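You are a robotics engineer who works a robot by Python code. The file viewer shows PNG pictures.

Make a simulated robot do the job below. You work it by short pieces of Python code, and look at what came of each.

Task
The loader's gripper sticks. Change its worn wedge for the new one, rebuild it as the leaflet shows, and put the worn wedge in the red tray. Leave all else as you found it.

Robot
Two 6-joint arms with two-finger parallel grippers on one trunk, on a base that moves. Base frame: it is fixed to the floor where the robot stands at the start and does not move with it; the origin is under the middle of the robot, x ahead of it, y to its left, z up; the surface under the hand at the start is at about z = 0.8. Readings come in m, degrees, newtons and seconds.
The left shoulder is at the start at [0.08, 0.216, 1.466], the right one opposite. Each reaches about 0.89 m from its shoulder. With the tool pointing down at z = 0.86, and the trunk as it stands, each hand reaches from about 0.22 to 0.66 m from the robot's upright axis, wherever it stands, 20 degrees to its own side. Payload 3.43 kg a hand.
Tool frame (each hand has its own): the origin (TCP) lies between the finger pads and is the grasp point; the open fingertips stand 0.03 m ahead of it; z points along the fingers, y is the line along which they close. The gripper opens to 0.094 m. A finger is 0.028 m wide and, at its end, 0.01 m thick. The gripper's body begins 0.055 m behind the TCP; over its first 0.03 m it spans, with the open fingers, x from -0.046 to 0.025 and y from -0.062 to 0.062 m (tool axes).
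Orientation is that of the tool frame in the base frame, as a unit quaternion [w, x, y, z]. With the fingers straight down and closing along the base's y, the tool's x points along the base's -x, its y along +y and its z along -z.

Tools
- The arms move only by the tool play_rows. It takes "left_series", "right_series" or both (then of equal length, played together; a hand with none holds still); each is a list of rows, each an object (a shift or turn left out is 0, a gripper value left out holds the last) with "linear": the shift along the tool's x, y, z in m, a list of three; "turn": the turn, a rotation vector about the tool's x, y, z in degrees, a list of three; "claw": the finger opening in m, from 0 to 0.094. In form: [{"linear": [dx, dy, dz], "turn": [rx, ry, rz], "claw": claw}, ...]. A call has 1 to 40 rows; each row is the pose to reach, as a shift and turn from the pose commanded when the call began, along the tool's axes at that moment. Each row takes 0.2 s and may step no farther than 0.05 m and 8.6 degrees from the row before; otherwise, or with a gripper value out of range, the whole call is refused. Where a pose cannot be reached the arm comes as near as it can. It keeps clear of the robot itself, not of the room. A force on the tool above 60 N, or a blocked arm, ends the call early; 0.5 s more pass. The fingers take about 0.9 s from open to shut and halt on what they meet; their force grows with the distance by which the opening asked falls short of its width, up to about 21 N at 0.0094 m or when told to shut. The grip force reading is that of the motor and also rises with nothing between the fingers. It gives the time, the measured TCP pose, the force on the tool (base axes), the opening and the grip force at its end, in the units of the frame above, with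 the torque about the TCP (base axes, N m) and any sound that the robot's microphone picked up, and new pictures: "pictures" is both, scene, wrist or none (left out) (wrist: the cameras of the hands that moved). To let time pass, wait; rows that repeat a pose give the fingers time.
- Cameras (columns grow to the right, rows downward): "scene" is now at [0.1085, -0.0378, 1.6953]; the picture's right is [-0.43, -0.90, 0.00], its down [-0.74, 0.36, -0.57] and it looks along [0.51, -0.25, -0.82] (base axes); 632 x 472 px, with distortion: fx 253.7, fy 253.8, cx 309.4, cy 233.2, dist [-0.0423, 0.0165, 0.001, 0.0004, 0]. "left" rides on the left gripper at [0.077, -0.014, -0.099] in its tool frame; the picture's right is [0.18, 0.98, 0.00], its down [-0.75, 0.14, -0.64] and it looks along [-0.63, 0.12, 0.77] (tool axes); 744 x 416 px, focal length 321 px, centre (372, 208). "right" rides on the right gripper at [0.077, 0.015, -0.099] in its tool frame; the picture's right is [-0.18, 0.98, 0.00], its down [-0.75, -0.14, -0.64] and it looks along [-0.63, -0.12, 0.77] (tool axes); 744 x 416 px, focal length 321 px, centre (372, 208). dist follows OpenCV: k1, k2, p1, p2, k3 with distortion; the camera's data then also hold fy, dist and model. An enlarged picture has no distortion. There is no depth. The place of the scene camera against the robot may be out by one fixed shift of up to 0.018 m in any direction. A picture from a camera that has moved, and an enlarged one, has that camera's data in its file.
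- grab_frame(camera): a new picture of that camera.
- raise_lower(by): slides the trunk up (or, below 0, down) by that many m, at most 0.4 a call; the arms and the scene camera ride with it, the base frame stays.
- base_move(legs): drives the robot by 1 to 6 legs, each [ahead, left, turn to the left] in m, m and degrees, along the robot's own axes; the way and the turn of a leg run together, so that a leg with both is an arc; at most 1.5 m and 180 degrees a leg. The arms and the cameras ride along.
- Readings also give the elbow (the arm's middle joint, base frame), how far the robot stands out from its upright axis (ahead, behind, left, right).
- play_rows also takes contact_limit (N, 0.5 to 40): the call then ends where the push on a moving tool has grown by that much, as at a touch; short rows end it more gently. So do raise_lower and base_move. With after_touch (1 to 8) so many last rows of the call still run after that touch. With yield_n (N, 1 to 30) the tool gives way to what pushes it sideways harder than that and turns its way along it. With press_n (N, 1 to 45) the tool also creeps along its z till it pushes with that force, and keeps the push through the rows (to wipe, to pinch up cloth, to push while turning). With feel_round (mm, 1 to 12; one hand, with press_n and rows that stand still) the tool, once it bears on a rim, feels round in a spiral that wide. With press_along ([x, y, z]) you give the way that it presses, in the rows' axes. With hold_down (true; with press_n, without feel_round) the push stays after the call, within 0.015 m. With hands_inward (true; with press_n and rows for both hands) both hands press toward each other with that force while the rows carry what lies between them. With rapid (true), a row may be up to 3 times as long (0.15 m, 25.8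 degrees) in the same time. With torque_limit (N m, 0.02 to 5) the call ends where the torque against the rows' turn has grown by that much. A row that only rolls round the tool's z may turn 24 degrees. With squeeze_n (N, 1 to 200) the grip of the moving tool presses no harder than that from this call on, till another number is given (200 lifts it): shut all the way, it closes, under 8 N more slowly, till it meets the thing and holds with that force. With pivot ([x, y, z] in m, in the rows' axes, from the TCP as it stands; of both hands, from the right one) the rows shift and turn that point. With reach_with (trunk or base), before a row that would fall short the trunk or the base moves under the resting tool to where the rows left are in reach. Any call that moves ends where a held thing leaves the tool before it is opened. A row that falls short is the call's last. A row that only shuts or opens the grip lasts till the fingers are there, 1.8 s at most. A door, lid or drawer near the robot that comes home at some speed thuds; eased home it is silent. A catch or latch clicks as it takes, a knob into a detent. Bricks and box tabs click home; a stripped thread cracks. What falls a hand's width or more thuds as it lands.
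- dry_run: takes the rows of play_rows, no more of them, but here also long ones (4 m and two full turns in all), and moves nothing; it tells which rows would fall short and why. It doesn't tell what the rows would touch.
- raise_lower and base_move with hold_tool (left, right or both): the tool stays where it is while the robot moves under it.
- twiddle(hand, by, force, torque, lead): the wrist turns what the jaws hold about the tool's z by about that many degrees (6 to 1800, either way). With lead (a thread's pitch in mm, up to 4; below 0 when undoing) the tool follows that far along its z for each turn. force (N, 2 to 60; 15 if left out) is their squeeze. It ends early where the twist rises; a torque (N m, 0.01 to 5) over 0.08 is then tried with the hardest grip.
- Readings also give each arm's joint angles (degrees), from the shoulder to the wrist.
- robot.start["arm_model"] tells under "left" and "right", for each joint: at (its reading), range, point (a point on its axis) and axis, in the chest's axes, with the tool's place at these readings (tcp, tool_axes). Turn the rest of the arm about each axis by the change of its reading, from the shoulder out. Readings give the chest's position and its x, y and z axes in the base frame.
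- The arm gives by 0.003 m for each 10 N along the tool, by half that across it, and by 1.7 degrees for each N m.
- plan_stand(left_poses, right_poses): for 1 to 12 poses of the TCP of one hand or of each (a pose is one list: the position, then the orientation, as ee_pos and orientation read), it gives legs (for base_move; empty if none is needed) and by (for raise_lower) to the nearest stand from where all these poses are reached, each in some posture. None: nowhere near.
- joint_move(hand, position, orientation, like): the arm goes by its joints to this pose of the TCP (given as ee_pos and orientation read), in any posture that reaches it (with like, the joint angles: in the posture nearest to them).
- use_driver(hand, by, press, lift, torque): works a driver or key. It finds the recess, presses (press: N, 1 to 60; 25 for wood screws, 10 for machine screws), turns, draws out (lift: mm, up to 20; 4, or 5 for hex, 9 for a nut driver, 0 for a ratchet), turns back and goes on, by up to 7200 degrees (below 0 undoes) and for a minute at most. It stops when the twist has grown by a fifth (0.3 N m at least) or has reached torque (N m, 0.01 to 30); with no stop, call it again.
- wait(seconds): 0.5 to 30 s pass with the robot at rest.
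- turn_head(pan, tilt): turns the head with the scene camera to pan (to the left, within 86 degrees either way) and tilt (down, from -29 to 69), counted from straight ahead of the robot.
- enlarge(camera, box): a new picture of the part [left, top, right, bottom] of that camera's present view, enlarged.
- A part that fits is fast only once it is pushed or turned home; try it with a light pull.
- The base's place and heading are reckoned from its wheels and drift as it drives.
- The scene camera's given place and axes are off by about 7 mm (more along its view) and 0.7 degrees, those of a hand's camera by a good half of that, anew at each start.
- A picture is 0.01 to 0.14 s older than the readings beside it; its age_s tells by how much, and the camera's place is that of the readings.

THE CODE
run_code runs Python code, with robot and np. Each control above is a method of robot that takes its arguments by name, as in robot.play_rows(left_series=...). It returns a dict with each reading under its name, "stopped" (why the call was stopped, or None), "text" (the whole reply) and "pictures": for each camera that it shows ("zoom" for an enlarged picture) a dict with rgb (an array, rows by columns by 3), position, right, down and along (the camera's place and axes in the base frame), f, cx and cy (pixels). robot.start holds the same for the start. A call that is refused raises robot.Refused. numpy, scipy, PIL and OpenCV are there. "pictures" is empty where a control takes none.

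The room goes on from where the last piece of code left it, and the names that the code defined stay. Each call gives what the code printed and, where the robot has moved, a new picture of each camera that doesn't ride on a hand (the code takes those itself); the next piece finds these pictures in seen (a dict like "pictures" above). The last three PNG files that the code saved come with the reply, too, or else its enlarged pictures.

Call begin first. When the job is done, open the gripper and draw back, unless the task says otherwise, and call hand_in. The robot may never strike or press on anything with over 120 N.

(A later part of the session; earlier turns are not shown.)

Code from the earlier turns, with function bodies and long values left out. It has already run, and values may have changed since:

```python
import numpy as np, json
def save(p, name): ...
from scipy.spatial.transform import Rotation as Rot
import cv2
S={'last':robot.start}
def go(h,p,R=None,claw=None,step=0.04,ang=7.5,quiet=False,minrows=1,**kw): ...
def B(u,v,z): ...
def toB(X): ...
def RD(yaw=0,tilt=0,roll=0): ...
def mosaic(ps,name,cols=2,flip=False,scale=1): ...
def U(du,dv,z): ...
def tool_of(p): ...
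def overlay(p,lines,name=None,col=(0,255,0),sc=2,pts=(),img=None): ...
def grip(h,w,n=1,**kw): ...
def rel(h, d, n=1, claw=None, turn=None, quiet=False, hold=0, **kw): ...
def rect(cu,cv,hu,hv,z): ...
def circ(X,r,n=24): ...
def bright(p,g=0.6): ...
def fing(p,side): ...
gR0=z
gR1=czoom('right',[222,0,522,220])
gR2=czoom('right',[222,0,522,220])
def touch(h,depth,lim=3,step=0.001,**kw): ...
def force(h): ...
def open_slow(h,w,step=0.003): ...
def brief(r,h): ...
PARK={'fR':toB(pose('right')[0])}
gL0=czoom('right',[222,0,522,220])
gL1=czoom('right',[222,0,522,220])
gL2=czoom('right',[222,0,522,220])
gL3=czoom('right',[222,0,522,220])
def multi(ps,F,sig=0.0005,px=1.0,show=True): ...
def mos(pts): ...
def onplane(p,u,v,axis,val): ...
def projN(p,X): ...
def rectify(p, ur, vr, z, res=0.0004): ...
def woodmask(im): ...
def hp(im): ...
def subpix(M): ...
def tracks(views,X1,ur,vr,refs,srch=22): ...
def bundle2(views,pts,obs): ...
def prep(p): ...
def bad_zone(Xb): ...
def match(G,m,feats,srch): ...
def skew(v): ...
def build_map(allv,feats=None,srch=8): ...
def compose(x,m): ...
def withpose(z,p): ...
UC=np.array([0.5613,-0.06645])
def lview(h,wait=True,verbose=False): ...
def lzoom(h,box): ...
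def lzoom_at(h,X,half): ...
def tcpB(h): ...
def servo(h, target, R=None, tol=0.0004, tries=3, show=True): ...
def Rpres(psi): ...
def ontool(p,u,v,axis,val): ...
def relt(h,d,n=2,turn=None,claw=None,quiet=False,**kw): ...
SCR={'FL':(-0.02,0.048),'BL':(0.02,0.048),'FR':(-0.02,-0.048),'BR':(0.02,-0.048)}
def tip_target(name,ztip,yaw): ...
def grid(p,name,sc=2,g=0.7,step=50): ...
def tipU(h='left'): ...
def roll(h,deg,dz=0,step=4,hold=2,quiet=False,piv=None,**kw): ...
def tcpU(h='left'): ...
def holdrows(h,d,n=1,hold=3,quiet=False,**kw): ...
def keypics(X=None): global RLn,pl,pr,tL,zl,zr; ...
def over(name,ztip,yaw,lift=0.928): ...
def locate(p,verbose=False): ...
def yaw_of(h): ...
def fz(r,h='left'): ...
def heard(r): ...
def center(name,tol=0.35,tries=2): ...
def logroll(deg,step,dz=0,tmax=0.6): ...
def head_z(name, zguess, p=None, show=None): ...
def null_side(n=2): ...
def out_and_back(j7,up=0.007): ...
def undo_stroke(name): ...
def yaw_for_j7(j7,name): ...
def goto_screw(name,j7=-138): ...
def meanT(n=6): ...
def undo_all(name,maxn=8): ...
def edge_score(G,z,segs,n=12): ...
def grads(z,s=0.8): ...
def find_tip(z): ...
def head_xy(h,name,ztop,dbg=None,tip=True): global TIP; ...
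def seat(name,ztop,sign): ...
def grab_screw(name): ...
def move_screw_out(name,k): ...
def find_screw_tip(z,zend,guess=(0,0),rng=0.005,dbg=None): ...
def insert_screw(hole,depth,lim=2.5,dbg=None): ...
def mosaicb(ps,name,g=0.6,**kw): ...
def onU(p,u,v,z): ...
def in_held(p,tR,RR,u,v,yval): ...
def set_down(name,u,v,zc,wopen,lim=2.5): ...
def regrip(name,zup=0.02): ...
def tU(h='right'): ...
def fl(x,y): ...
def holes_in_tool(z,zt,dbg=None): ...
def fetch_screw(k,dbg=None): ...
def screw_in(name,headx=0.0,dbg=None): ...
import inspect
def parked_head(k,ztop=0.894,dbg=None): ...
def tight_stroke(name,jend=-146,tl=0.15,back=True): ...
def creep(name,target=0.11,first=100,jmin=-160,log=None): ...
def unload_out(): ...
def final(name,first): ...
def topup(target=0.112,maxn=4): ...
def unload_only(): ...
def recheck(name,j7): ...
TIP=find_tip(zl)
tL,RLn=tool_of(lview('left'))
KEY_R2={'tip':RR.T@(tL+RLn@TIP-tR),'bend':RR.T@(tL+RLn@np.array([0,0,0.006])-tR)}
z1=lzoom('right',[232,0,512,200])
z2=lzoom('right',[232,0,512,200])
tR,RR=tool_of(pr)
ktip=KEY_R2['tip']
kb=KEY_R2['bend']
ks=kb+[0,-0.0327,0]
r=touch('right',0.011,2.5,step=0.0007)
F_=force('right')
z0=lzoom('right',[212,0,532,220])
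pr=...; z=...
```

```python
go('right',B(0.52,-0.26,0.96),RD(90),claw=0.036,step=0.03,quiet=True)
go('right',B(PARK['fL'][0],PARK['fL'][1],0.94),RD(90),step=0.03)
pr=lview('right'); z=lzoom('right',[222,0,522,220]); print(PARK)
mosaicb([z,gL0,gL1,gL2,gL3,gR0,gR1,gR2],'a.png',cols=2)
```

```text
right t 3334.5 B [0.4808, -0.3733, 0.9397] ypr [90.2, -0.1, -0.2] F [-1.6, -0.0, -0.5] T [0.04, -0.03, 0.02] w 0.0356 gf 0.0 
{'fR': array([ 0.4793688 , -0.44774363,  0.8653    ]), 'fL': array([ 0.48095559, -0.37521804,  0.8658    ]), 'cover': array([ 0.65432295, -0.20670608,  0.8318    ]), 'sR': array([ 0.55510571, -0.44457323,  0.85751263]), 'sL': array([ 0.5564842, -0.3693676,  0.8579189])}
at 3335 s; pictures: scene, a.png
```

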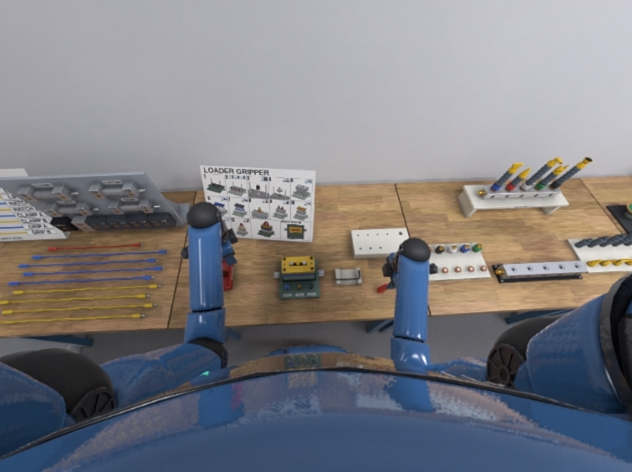

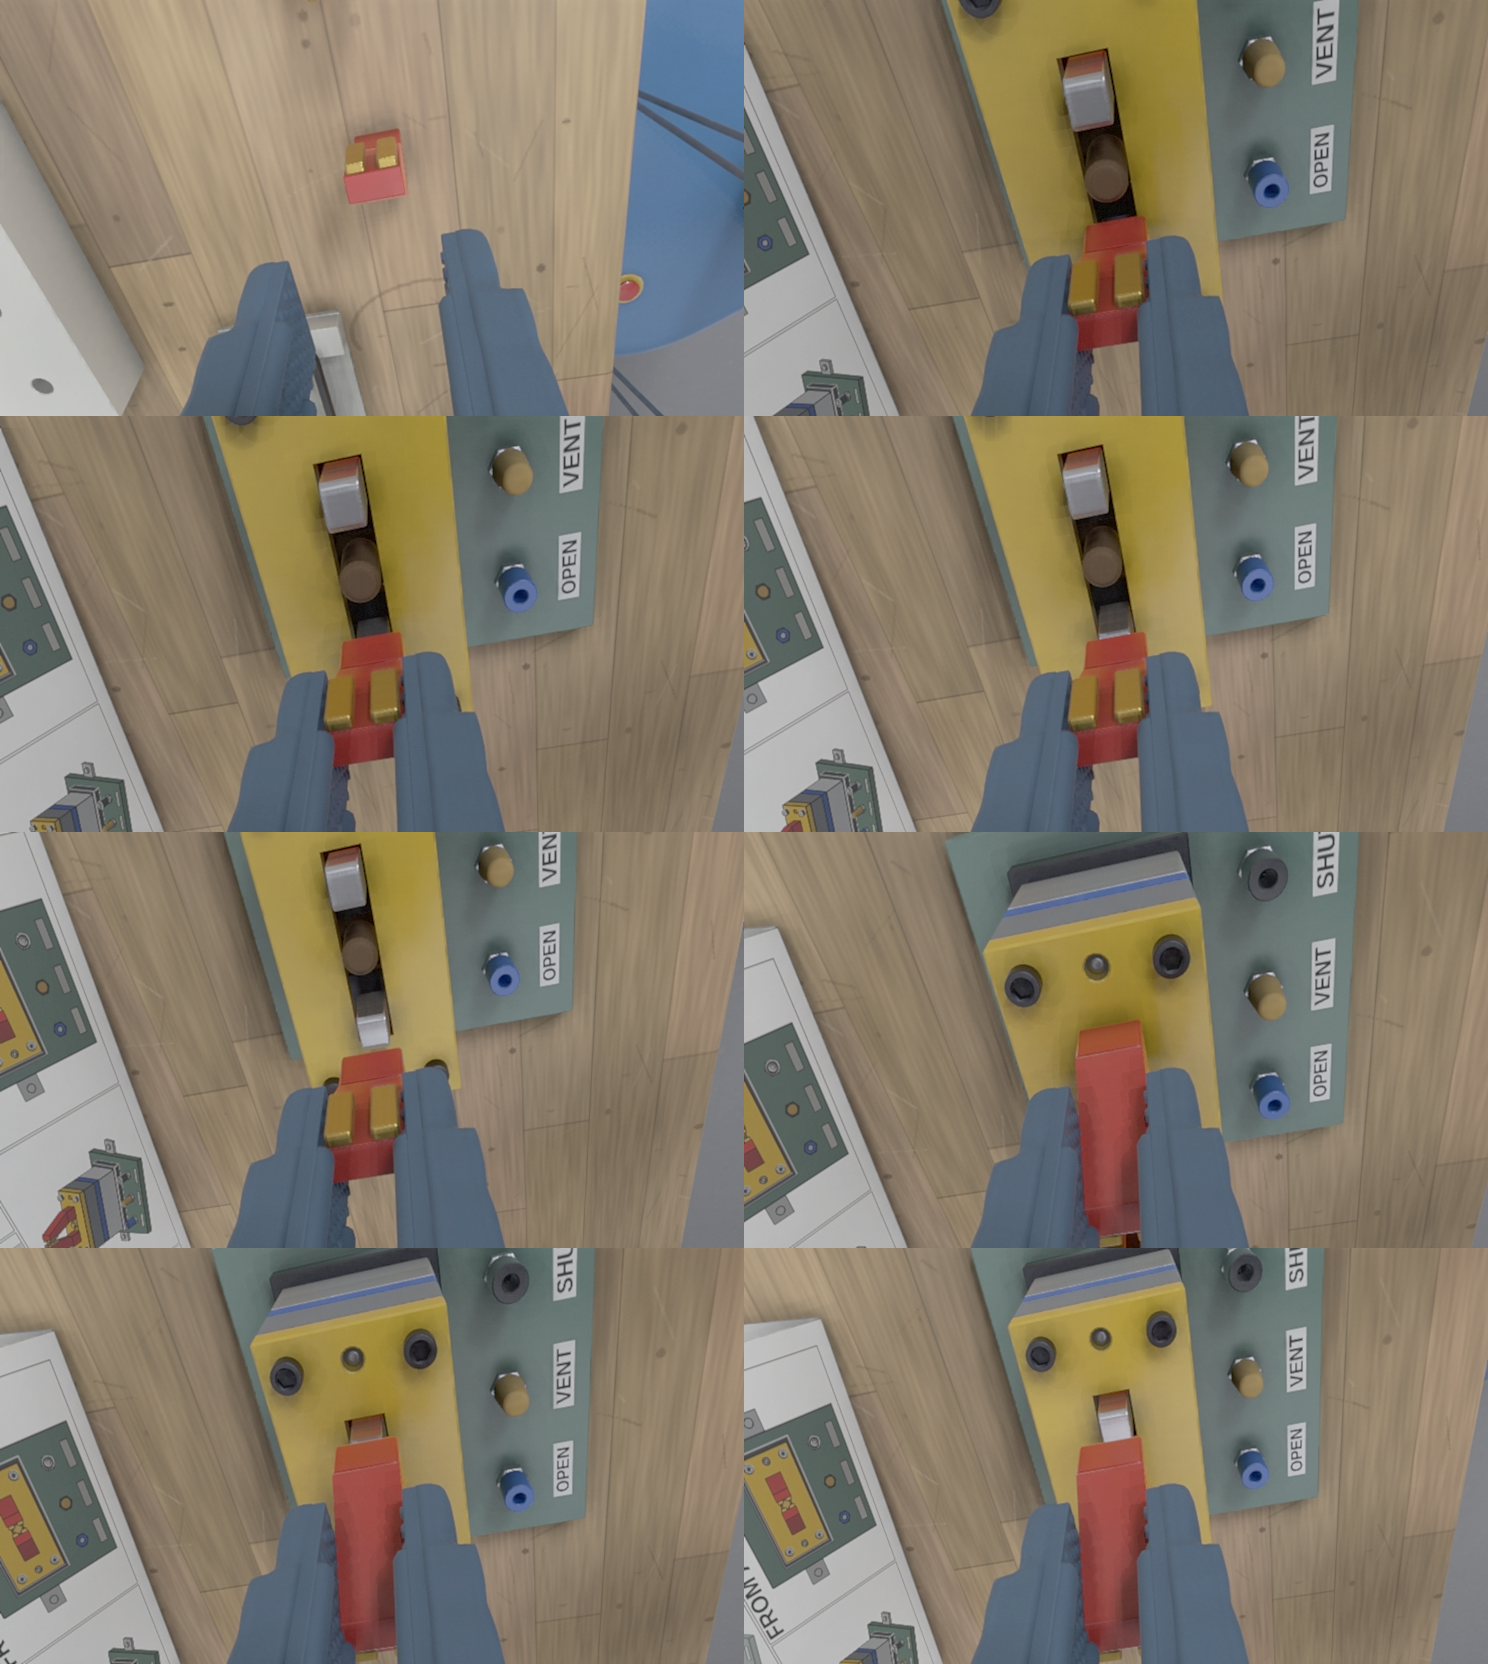

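```python
regrip('fL',zup=0.045)
pr=lview('right'); zA=lzoom('right',[222,0,522,220])
r=rel('right',[0,0,0.02],n=5,contact_limit=5)
go('right',B(PARK['fL'][0],PARK['fL'][1],0.95),RD(90),step=0.025)
pr=lview('right'); zB=lzoom('right',[222,0,522,220])
def crop(p,b,s=3): 
    a=bright(p,0.6); a=np.asarray(a['rgb'] if isinstance(a,dict) else a)[b[1]:b[3],b[0]:b[2]]; return cv2.resize(a.astype('uint8'),None,fx=s,fy=s,interpolation=cv2.INTER_CUBIC)
bx=[290,190,450,380]
mosaic([crop(p,bx) for p in (zA,zB,gL3)],'a.png',cols=3)
print(gL3.keys(), zB.keys())
```

```text
right servo at [ 0.4806 -0.3751  0.866 ] err mm [ 0.39 -0.13 -0.22] turn [ 0.25  0.22 -0.23] k 4 n 24
right t 3345.5 B [0.4808, -0.3759, 0.8659] ypr [90.2, -0.3, -0.4] F [-0.1, -0.4, -0.1] T [-0.0, 0.01, -0.03] w 0.017 gf 21.4 
right t 3346.0 B [0.4808, -0.3759, 0.8659] ypr [90.2, -0.3, -0.4] F [-0.0, -0.1, -0.1] T [-0.02, 0.02, -0.01] w 0.017 gf 21.1 
[-9.98779939e-05  2.35455704e-05  5.55600769e-04]
right t 3347.9 B [0.4818, -0.3755, 0.887] ypr [90.2, -0.2, -0.3] F [-0.4, 0.7, -0.7] T [0.04, -0.03, -0.01] w 0.017 gf 21.3 
right t 3349.0 B [0.4791, -0.3748, 0.9482] ypr [89.6, 0.2, 0.3] F [0.5, 0.7, -0.3] T [-0.0, -0.02, -0.01] w 0.017 gf 20.9 
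dict_keys(['position', 'right', 'down', 'along', 'f', 'cx', 'cy', 'age_s', 'rgb', 'tcp', 'hand']) dict_keys(['position', 'right', 'down', 'along', 'f', 'cx', 'cy', 'age_s', 'rgb', 'tcp', 'hand'])
at 3349 s; pictures: scene, a.png
```

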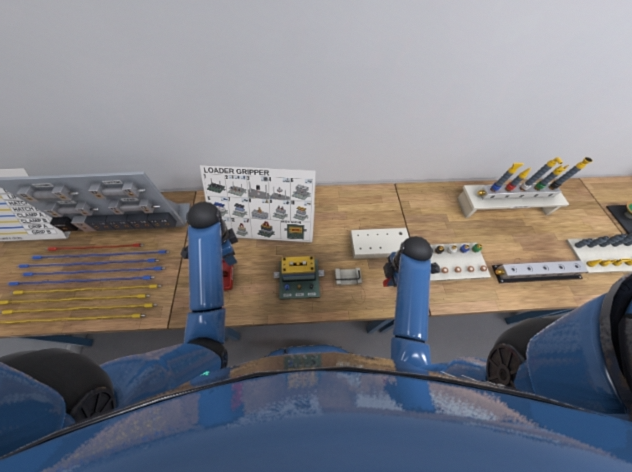

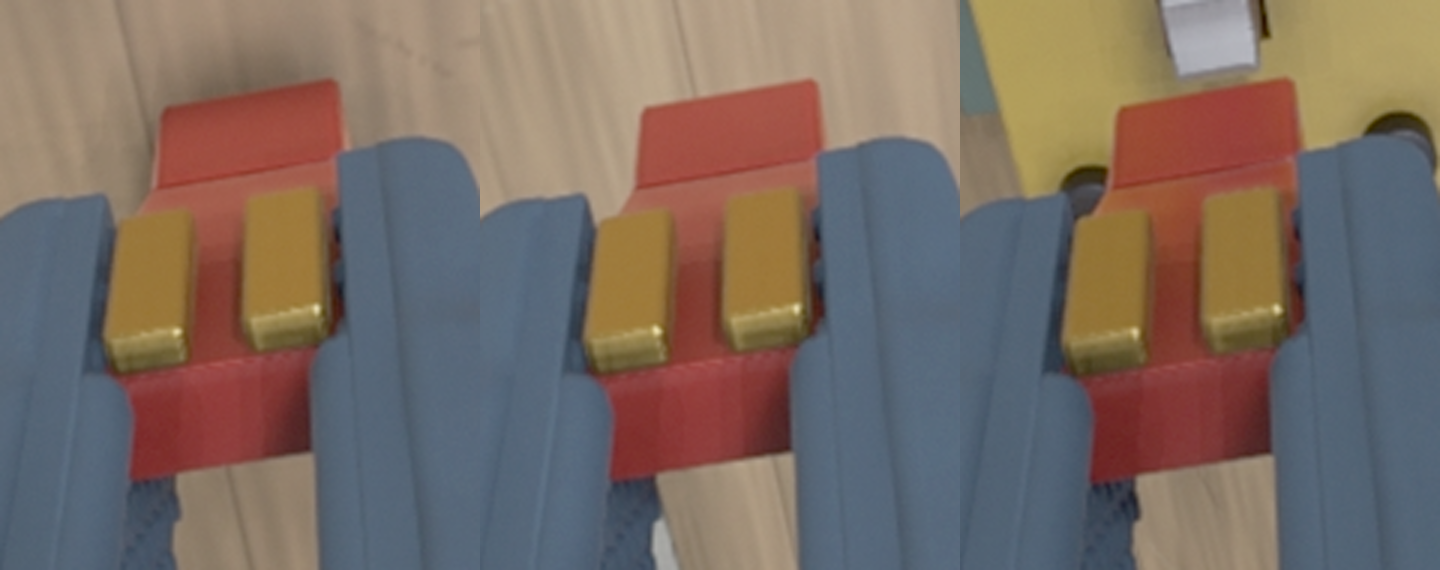

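```python
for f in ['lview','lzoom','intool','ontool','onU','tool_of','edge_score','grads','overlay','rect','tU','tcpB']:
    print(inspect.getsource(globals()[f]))
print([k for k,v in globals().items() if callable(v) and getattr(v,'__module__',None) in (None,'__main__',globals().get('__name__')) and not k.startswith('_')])
for n in ('gL0','gL1','gL2','gL3','gL0full','gR0','gR1','gR2','gR0full'):
    p=globals()[n]; print(n,np.round(toB(p['tcp'][0])-[*UC,0],4),p['f'],p['cx'],p['cy'],list(p.keys())[-3:])
```

```text
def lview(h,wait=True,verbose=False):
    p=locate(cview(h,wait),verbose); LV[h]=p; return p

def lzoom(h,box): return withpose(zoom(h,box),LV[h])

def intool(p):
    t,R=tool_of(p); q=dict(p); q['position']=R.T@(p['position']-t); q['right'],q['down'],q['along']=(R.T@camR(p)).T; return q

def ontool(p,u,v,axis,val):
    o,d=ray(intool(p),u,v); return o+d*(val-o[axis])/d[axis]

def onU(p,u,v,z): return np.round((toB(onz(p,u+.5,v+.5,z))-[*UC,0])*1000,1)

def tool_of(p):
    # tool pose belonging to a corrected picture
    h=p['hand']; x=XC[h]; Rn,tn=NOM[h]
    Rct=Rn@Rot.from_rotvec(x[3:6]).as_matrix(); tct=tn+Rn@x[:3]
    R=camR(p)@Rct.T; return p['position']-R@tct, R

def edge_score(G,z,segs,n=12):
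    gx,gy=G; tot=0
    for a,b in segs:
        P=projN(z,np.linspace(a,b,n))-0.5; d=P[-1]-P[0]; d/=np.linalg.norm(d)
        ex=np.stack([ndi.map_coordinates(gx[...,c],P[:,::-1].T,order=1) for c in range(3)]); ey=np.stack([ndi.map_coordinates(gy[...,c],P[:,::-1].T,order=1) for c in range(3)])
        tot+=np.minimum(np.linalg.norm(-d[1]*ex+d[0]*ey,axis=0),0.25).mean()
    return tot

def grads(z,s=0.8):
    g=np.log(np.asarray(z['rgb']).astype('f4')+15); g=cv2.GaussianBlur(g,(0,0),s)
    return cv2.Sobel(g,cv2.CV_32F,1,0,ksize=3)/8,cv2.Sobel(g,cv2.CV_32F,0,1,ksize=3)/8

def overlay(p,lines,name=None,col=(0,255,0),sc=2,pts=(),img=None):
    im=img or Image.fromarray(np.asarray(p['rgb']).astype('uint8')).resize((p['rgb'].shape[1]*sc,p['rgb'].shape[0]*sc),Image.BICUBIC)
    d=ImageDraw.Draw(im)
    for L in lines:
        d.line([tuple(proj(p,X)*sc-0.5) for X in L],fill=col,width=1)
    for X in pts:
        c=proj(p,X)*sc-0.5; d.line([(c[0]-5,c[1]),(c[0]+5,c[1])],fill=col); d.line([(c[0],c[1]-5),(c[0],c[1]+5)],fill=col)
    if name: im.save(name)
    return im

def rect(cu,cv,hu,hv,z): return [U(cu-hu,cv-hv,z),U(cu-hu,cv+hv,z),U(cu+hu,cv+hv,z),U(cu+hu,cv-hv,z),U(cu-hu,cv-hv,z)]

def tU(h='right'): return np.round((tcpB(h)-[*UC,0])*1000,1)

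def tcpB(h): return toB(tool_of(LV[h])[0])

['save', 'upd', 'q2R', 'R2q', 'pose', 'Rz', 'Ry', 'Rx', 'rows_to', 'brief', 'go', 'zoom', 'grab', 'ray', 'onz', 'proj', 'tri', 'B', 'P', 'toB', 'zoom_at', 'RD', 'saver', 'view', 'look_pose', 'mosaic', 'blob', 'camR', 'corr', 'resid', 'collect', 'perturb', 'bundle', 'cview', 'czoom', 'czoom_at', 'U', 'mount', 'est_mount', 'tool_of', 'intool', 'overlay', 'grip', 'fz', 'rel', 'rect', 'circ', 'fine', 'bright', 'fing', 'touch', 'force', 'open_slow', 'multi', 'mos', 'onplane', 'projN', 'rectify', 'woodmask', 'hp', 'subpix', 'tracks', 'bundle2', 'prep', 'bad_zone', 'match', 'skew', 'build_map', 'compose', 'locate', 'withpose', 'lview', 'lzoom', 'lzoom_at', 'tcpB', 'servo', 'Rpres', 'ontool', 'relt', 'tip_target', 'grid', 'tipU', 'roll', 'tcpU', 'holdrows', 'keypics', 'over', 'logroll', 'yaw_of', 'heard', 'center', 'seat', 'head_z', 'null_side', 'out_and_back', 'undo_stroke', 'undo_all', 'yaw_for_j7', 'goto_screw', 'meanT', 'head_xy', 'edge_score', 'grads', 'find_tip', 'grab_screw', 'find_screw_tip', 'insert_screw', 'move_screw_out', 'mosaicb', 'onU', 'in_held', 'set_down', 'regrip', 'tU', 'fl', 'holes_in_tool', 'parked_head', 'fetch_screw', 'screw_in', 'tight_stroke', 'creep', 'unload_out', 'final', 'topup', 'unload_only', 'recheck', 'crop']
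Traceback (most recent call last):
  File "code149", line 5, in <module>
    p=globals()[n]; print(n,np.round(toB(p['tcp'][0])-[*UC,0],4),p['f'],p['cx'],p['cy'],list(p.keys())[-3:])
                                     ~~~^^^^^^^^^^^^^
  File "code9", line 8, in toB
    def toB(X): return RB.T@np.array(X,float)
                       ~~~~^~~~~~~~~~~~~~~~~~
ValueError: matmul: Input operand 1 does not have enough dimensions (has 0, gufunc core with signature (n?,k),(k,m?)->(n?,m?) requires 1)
at 3349 s; pictures: none, as the robot has not moved
```

```python
OLD={}
for n in ('gL0','gL1','gL2','gL3','gL0full','gR0','gR1','gR2','gR0full'):
    p=globals()[n]; print(n,np.round(toB(p['tcp'])-[*UC,0],4),np.round(toB(tool_of(p)[0])-[*UC,0],4),p['f'],p['cx'],p['cy'],list(p.keys())[-3:])
ims=[]
for n in ('gL0full','gR0full'):
    p=locate(globals()[n],True); OLD[n]=p; t,R=tool_of(p); print(n,np.round((toB(t)-[*UC,0])*1000,1),np.round(toB(Rot.from_matrix(R@RD(90).T).as_rotvec(degrees=True)),2),p['nloc'])
for n in ('gL0','gR0'):
    z=withpose(globals()[n],OLD[n+'full']); OLD[n]=z
    ims.append(np.asarray(overlay(z,[circ(U(*SCR[k],0.9094),0.005) for k in SCR]+[rect(-0.0004,s*0.023,0.0052,0.0062,0.917) for s in (1,-1)]+[rect(0,0,0.027,0.057,0.9037)])))
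mosaic(ims,'a.png',cols=1)
```

```text
gL0 [0.     0.017  0.9693] [2.000e-04 1.670e-02 9.706e-01] 606.9 372.0 393.3 ['rgb', 'tcp', 'hand']
gL1 [-4.000e-04  1.850e-02  9.799e-01] [-4.000e-04  1.750e-02  9.821e-01] 606.9 372.0 393.3 ['rgb', 'tcp', 'hand']
gL2 [-4.000e-04  1.740e-02  9.923e-01] [-0.0012  0.018   0.9927] 606.9 372.0 393.3 ['rgb', 'tcp', 'hand']
gL3 [-0.0011  0.0186  1.0185] [-0.0025  0.0171  1.0165] 606.9 372.0 393.3 ['rgb', 'tcp', 'hand']
gL0full [0.     0.017  0.9693] [2.000e-04 1.670e-02 9.706e-01] 321.0 372.0 208.0 ['rgb', 'tcp', 'hand']
gR0 [-3.000e-04 -1.950e-02  9.689e-01] [-5.0e-04 -2.0e-02  9.7e-01] 606.9 372.0 393.3 ['rgb', 'tcp', 'hand']
gR1 [-0.0013 -0.0189  0.9917] [-2.000e-04 -2.080e-02  9.911e-01] 606.9 372.0 393.3 ['rgb', 'tcp', 'hand']
gR2 [ 6.0000e-04 -1.9800e-02  1.0166e+00] [-5.0000e-04 -2.0300e-02  1.0169e+00] 606.9 372.0 393.3 ['rgb', 'tcp', 'hand']
gR0full [-3.000e-04 -1.950e-02  9.689e-01] [-5.0e-04 -2.0e-02  9.7e-01] 321.0 372.0 208.0 ['rgb', 'tcp', 'hand']
locate n 31 E [ 0.28  0.3  -0.84] sd [0.03 0.04 0.06] med 0.1
gL0full [5.000e-01 1.700e+01 9.698e+02] [0.37 0.22 0.09] 31
locate n 29 E [ 0.22  0.19 -0.54] sd [0.02 0.03 0.04] med 0.06
gR0full [-3.000e-01 -1.980e+01  9.695e+02] [-0.05 -0.09 -0.21] 29
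at 3349 s; pictures: a.png
```

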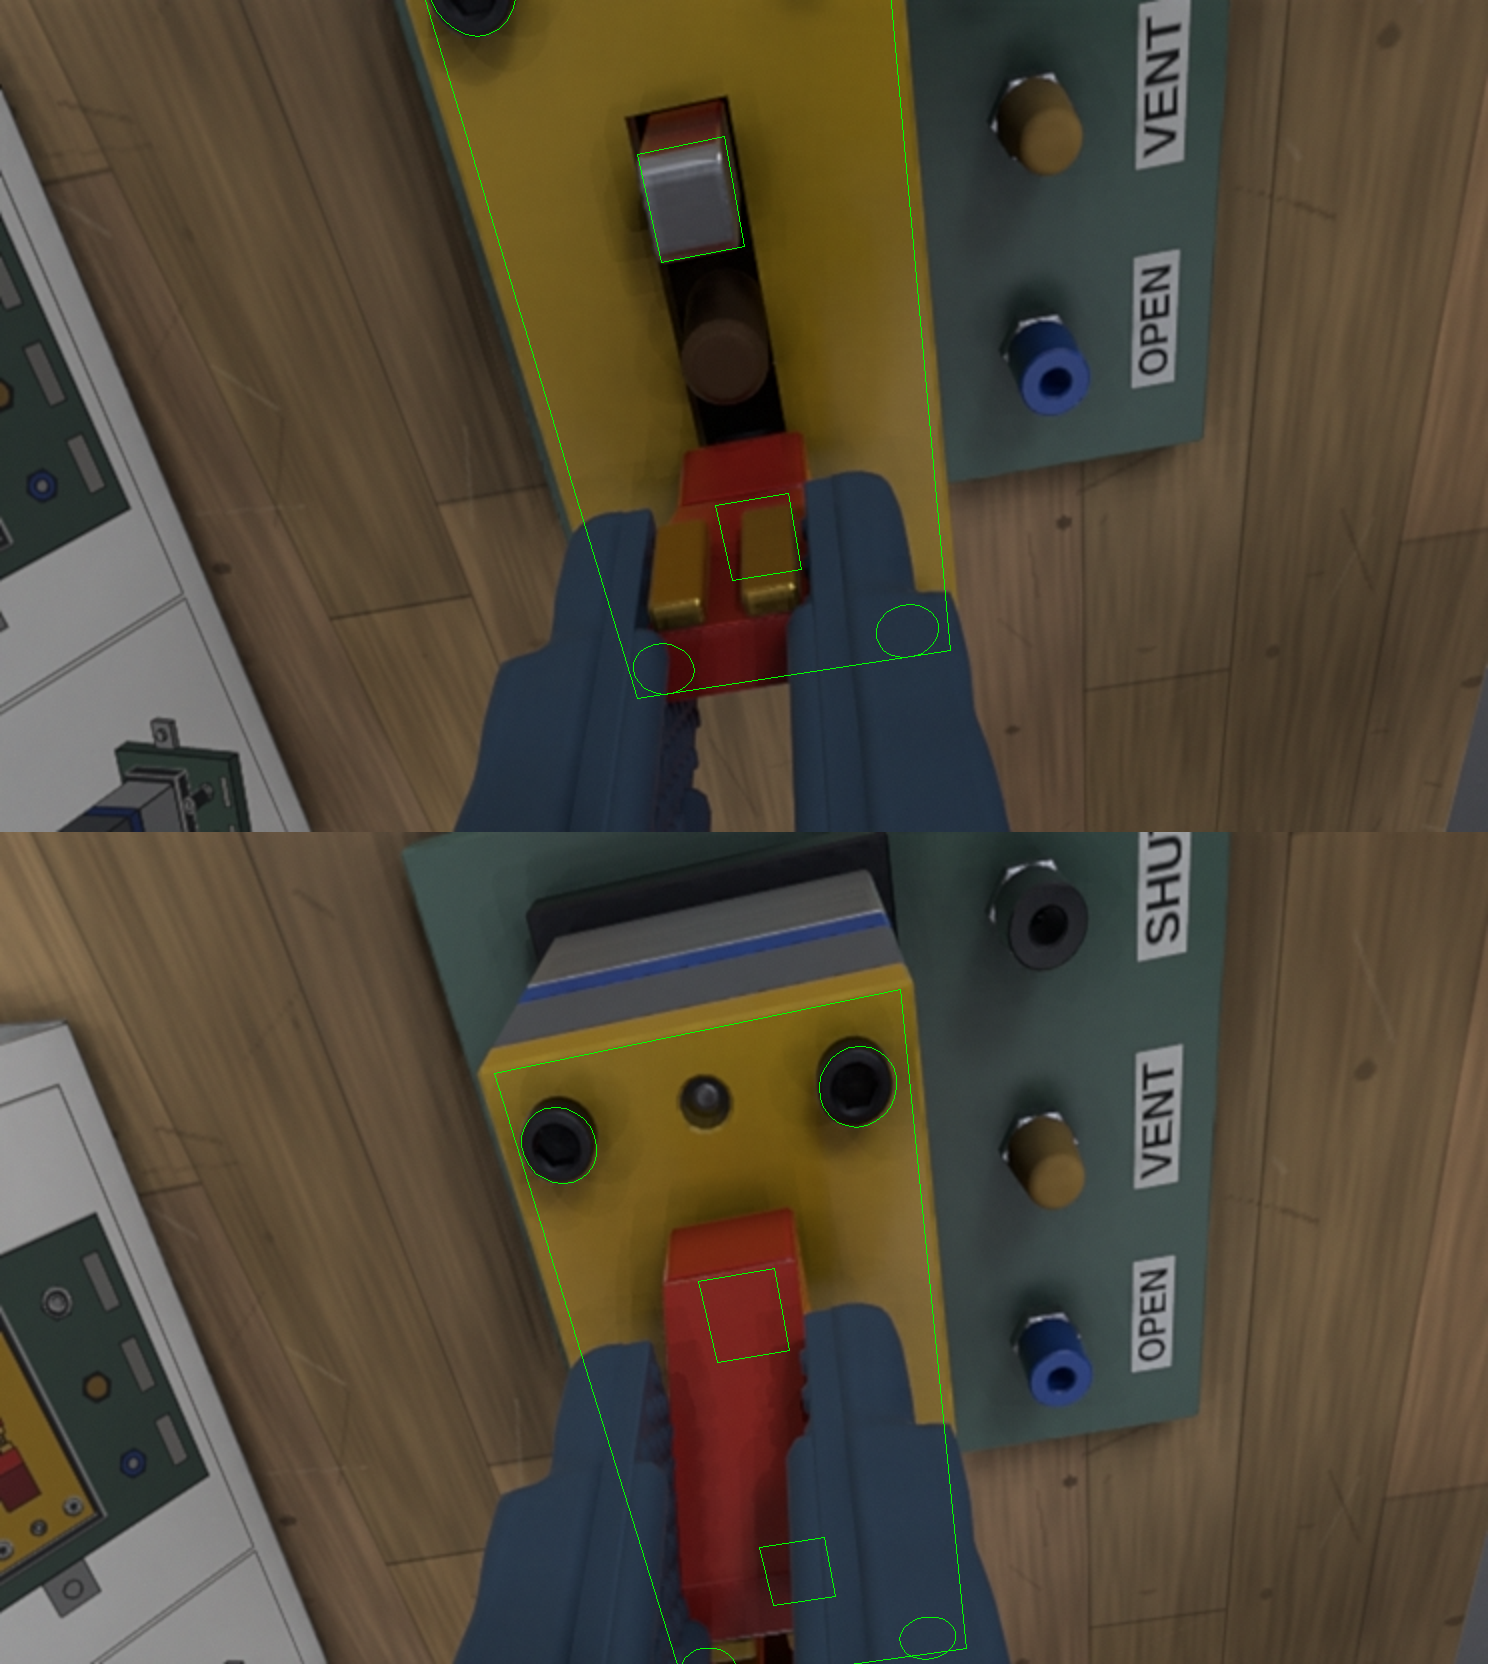

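```python
SOCK={}
for n,s,k in (('fL',1,'gL0full'),('fR',-1,'gR0full')):
    t,R=tool_of(OLD[k]); SOCK[n]=R.T@(U(0,s*0.023,0.9045)-t); print(n,np.round(SOCK[n]*1000,1))
go('left',B(0.56,0.15,0.99),RD(-65,30),step=0.025,ang=6)
go('right',B(0.50,-0.26,1.02),RD(90),step=0.025,quiet=True)
go('right',U(0,0.017,1.02),RD(90),step=0.025)
servo('right',toB(U(0,0.017,1.018)),RD(90),tol=0.0008,tries=2)
pr=lview('right'); z=lzoom_at('right',U(0,0.005,0.915),62)
overlay(z,[rect(0,s*0.023,0.0052,0.0062,0.917) for s in (1,-1)]+[rect(0,0,0.0065,0.031,0.9037)],'a.png')
pl=lview('left'); z=lzoom_at('left',U(0,0.023,0.93),80)
overlay(z,[rect(0,s*0.023,0.0052,0.0062,0.917) for s in (1,-1)]+[rect(0,0,0.0065,0.031,0.9037)],'b.png')
```

```text
fL [-5.5  0.2 65.3]
fR [ 3.1 -0.2 65. ]
left t 3351.1 B [0.5602, 0.1495, 0.99] ypr [-65.0, -29.9, 0.1] F [-0.3, -0.5, -0.7] T [0.04, -0.02, 0.02] w 0.0401 gf 0.1 
right t 3355.3 B [0.5628, -0.0485, 1.0181] ypr [90.2, 0.0, 0.2] F [0.5, 0.2, -0.3] T [0.0, 0.0, 0.0] w 0.017 gf 20.9 
right servo at [ 0.5606 -0.0503  1.0182] err mm [ 0.65  0.81 -0.25] turn [-0.07  0.15  0.28] k 2 n 30
at 3359 s; pictures: scene, a.png, b.png
```

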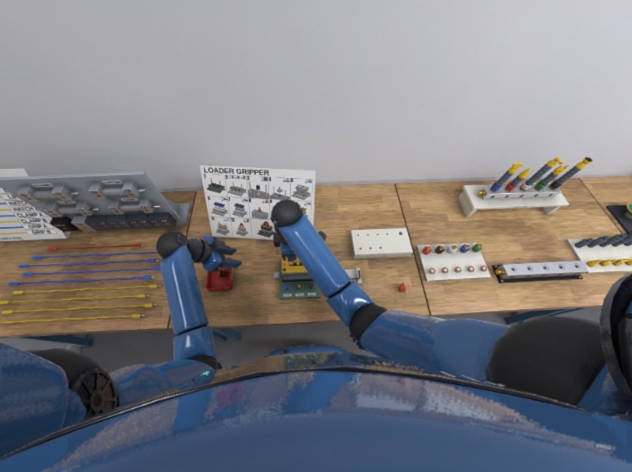

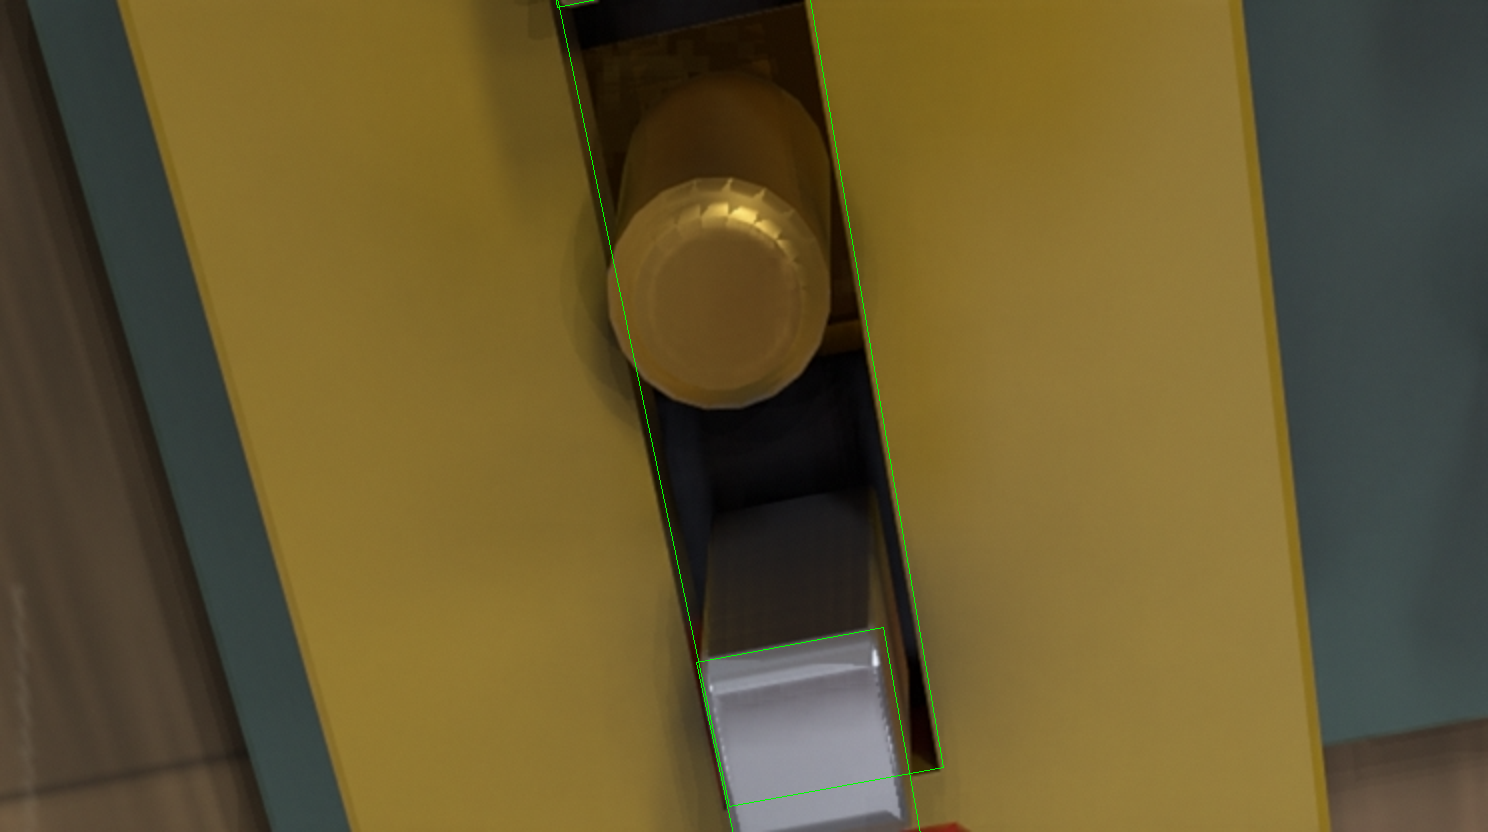

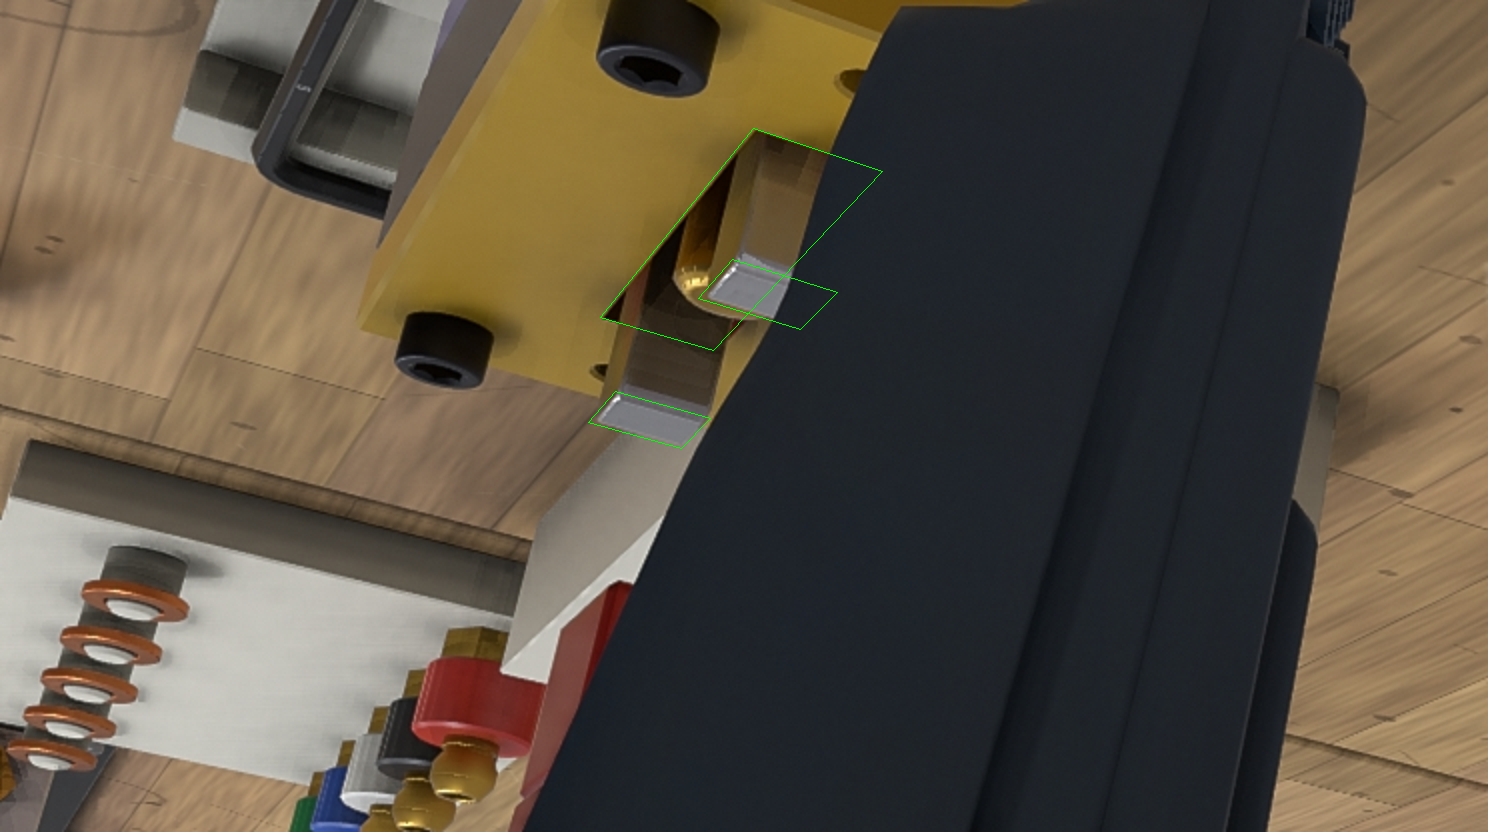

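```python
grip('left',0.004,2)
def sock_to(n,post,zb,tol=0.0004,tries=4):
    R=tool_of(lview('right'))[1]
    servo('right',toB(U(post[0],post[1],zb)-R@SOCK[n]),None,tol=tol,tries=tries)
servo('right',toB(U(0,0.0175,0.990)),RD(90),tol=0.0006,tries=3)
sock_to('fL',(0,0.023),0.9205)
def views(n,post,tag='a.png'):
    pr=lview('right'); tR,RR=tool_of(pr); z1=lzoom_at('right',U(post[0],post[1],0.917),80)
    pl=lview('left'); z2=lzoom_at('left',U(post[0],post[1],0.915),62)
    print('sock at',np.round((toB(tR+RR@SOCK[n])-[*UC,0])*1000,1))
    mosaicb([z1,z2],tag,cols=1,scale=1.5); return z1,z2
views('fL',(0,0.023));
```

```text
left t 3360.3 B [0.561, 0.1506, 0.9886] ypr [-65.0, -29.9, 0.1] F [-0.0, -0.1, 0.1] T [-0.01, -0.01, 0.01] w 0.0041 gf 0.0 
right servo at [ 0.5618 -0.0492  0.9904] err mm [-0.53  0.3  -0.38] turn [ 0.02 -0.33  0.07] k 3 n 34
right servo at [ 0.5621 -0.0486  0.9865] err mm [-0.23 -0.34 -0.67] turn [0. 0. 0.] k 4 n 34
sock at [3.000e-01 2.330e+01 9.211e+02]
at 3371 s; pictures: scene, a.png
```

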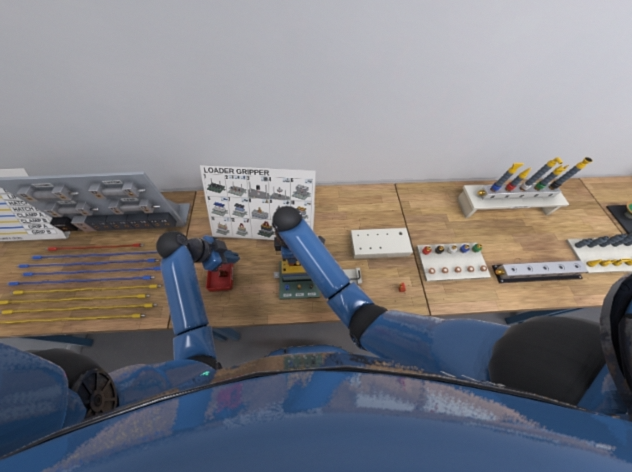

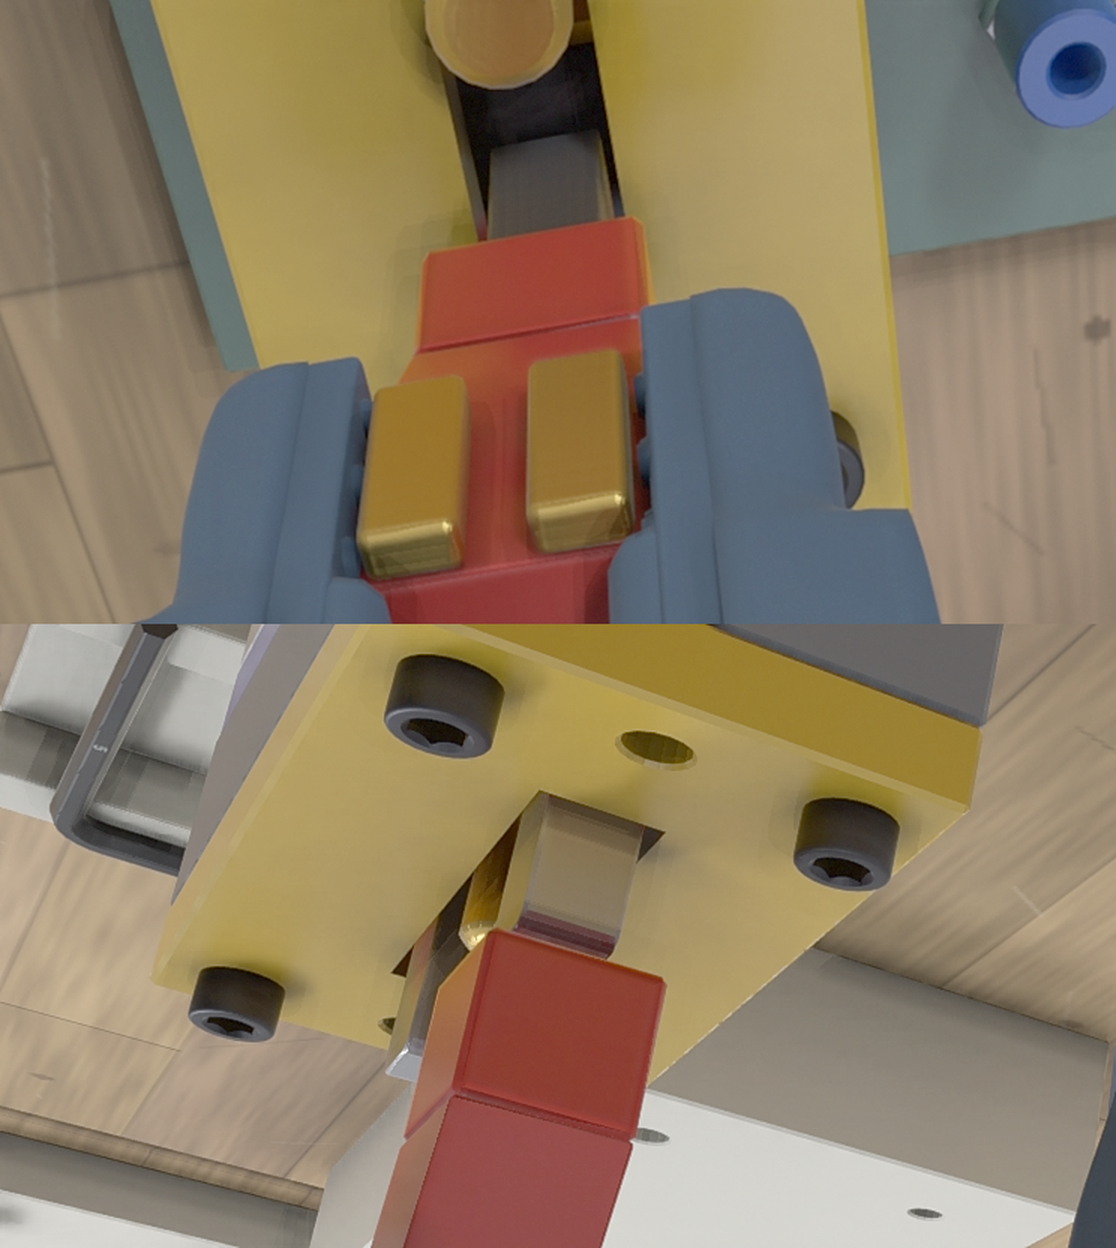

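```python
r=touch('right',0.019,4,step=0.0008)
force('right'); views('fL',(0,0.023));
```

```text
right t 3376.2 B [0.5627, -0.0467, 0.9703] ypr [89.9, -0.0, 0.3] F [0.0, -0.7, 1.3] T [0.0, -0.01, 0.02] w 0.017 gf 20.9 STOP stopped in row 23 (right hand): the force on the tool changed by as much as was asked; the commanded pose now  heard: snap
right t 3376.8 B [0.5627, -0.0471, 0.9703] ypr [89.9, -0.1, 0.2] F [0.0, 0.2, 0.8] T [0.1, -0.03, 0.03] w 0.017 gf 20.9 
sock at [4.000e-01 2.370e+01 9.055e+02]
at 3378 s; pictures: scene, a.png
```

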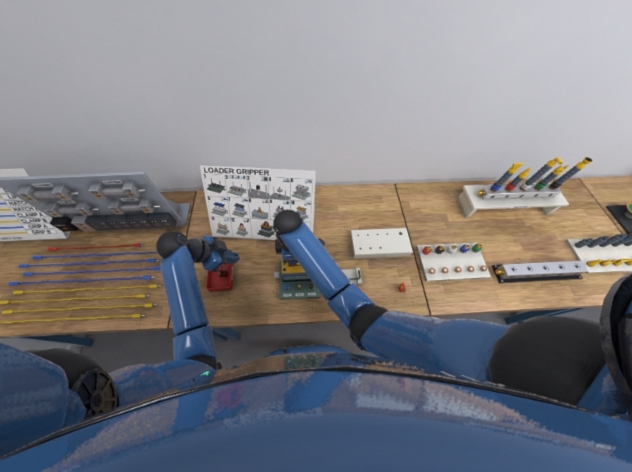

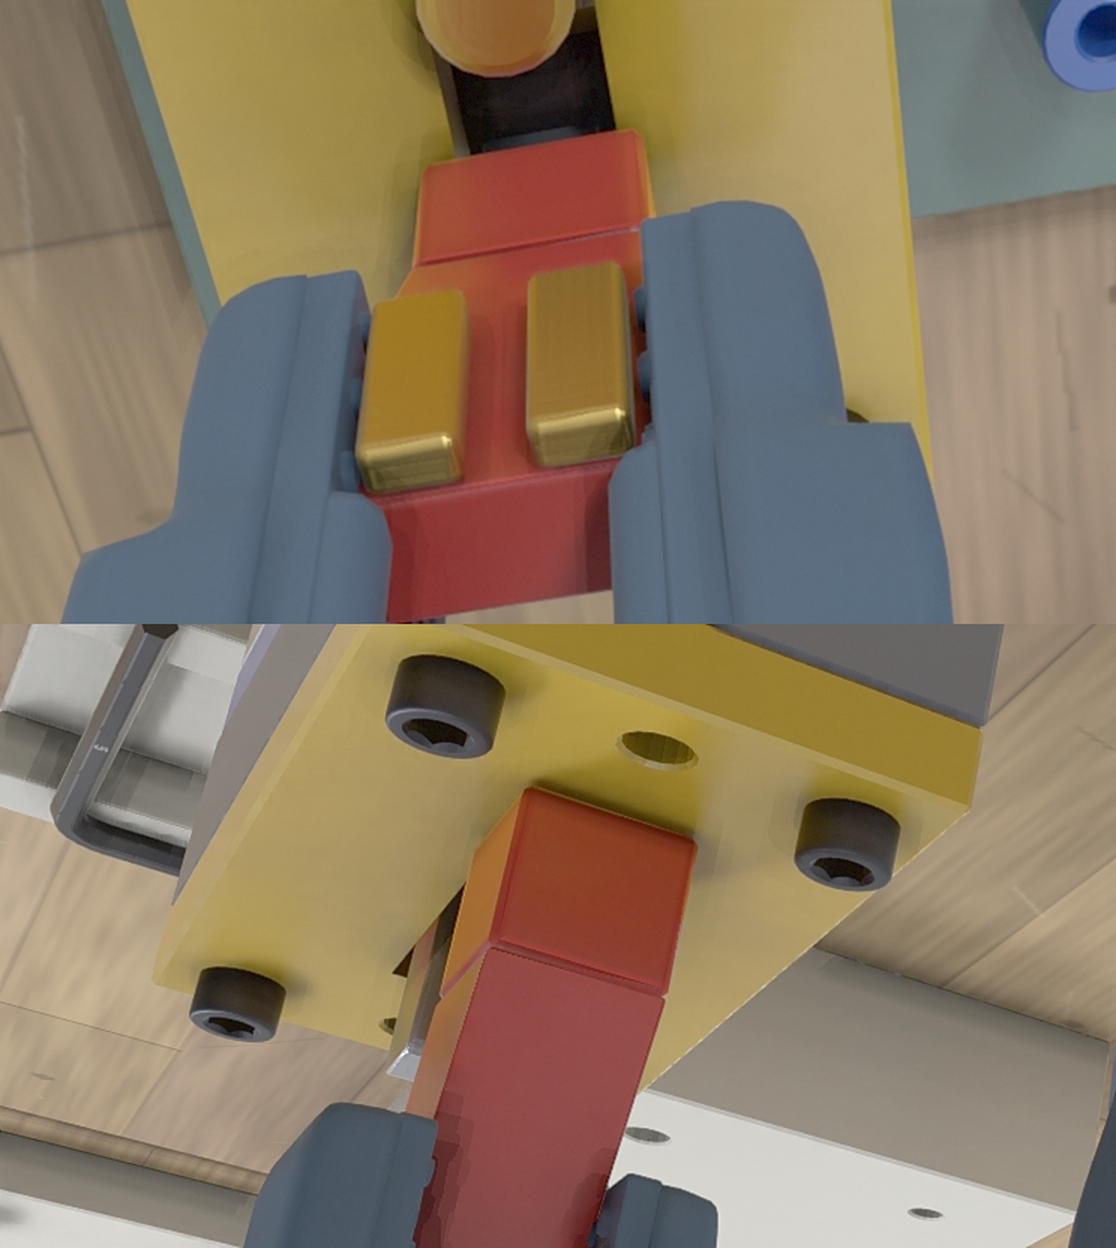

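```python
print(r['text'][-600:])
rel('right',[0,-0.0005,0],n=1,hold=2)
for k in range(5):
    r=rel('right',[0,0,-0.001],n=2,hold=3); lview('right',False); print('   ',tU())
    if fz(r,'right')[2]>9: break
zp=lzoom('right',[222,0,522,220]); nk=k+1
r=rel('right',[0,0,0.001*nk],n=3,hold=3); lview('right',False); print('   ',tU())
for k in range(5):
    r=rel('right',[0,0,0.0005],n=1,hold=3); lview('right',False); print('   ',tU())
    if fz(r,'right')[2]<-2.8: break
views('fL',(0,0.023));
```

```text
0.0, 84.4, 0.1, -99.1, -55.7]
right_elbow: [0.2042, -0.3141, 1.1647]
right joints allow a turn about the tool's z of: [220.0, -110.0]
trunk travel left (down, up): [-0.836, 0.004]
robot x, y, heading: [0.077, -0.1167, -19.0]
stands out: [0.505, 0.406, 0.381, 0.346]
chest position: [0.0776, -0.1154, 1.5039]
chest axes: [[0.9458, -0.3246, -0.0002], [0.3246, 0.9458, -0.0001], [0.0002, 0.0, 1.0]]
head pan, tilt: [-3.0, 59.9]
heard: snap
stopped in row 23 (right hand): the force on the tool changed by as much as was asked; the commanded pose now lies on the row's line, as far along as the tool got
right t 3378.4 B [0.563, -0.0481, 0.9711] ypr [89.9, -0.1, 0.2] F [-0.0, 0.5, 0.2] T [0.12, -0.04, 0.02] w 0.017 gf 21.5 
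right t 3379.5 B [0.563, -0.048, 0.9711] ypr [89.9, 0.0, 0.2] F [-0.7, -0.4, 3.2] T [0.06, 0.0, 0.03] w 0.017 gf 21.2 
    [  1.   17.4 970.7]
right t 3380.6 B [0.563, -0.048, 0.9711] ypr [89.9, 0.0, 0.2] F [-0.4, 0.0, 3.2] T [0.06, 0.0, 0.01] w 0.017 gf 20.9 
    [  1.   17.5 970.7]
right t 3381.7 B [0.5629, -0.0479, 0.971] ypr [89.9, 0.0, 0.2] F [-0.7, -0.9, 7.3] T [-0.01, 0.02, 0.05] w 0.017 gf 21.0 
    [  1.   17.5 970.7]
right t 3382.8 B [0.563, -0.0479, 0.971] ypr [89.9, 0.0, 0.2] F [-1.0, -1.4, 7.6] T [0.04, 0.08, 0.05] w 0.017 gf 20.9 
    [  1.   17.5 970.7]
right t 3383.9 B [0.563, -0.0478, 0.971] ypr [89.9, -0.2, 0.0] F [-1.5, -1.6, 11.6] T [0.03, 0.07, 0.05] w 0.017 gf 21.1 
    [  1.   17.5 970.7]
right t 3385.2 B [0.5631, -0.0478, 0.9711] ypr [89.9, 0.0, 0.2] F [-0.7, -0.2, 0.9] T [0.03, -0.01, 0.02] w 0.017 gf 20.5 
    [  1.1  17.6 970.7]
right t 3386.1 B [0.5623, -0.0478, 0.9714] ypr [89.9, 0.1, 0.2] F [0.1, 0.0, -1.9] T [0.02, -0.0, -0.01] w 0.017 gf 21.3 
    [-1.00e-01  1.70e+01  9.71e+02]
right t 3387.0 B [0.5623, -0.0478, 0.9714] ypr [89.9, 0.1, 0.4] F [0.2, -0.1, -1.9] T [0.01, -0.03, 0.01] w 0.017 gf 21.4 
    [-1.000e-01  1.710e+01  9.709e+02]
right t 3387.9 B [0.5627, -0.0478, 0.9714] ypr [89.9, 0.1, 0.4] F [-0.1, 0.3, -1.8] T [-0.0, -0.02, 0.01] w 0.017 gf 20.7 
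    [1.000e-01 1.710e+01 9.709e+02]
right t 3388.8 B [0.5627, -0.0478, 0.9714] ypr [89.9, -0.0, 0.4] F [-0.7, -0.2, -4.6] T [0.03, 0.02, -0.03] w 0.017 gf 21.1 
    [2.00e-01 1.71e+01 9.71e+02]
sock at [2.000e-01 2.320e+01 9.058e+02]
at 3390 s; pictures: scene, a.png
```

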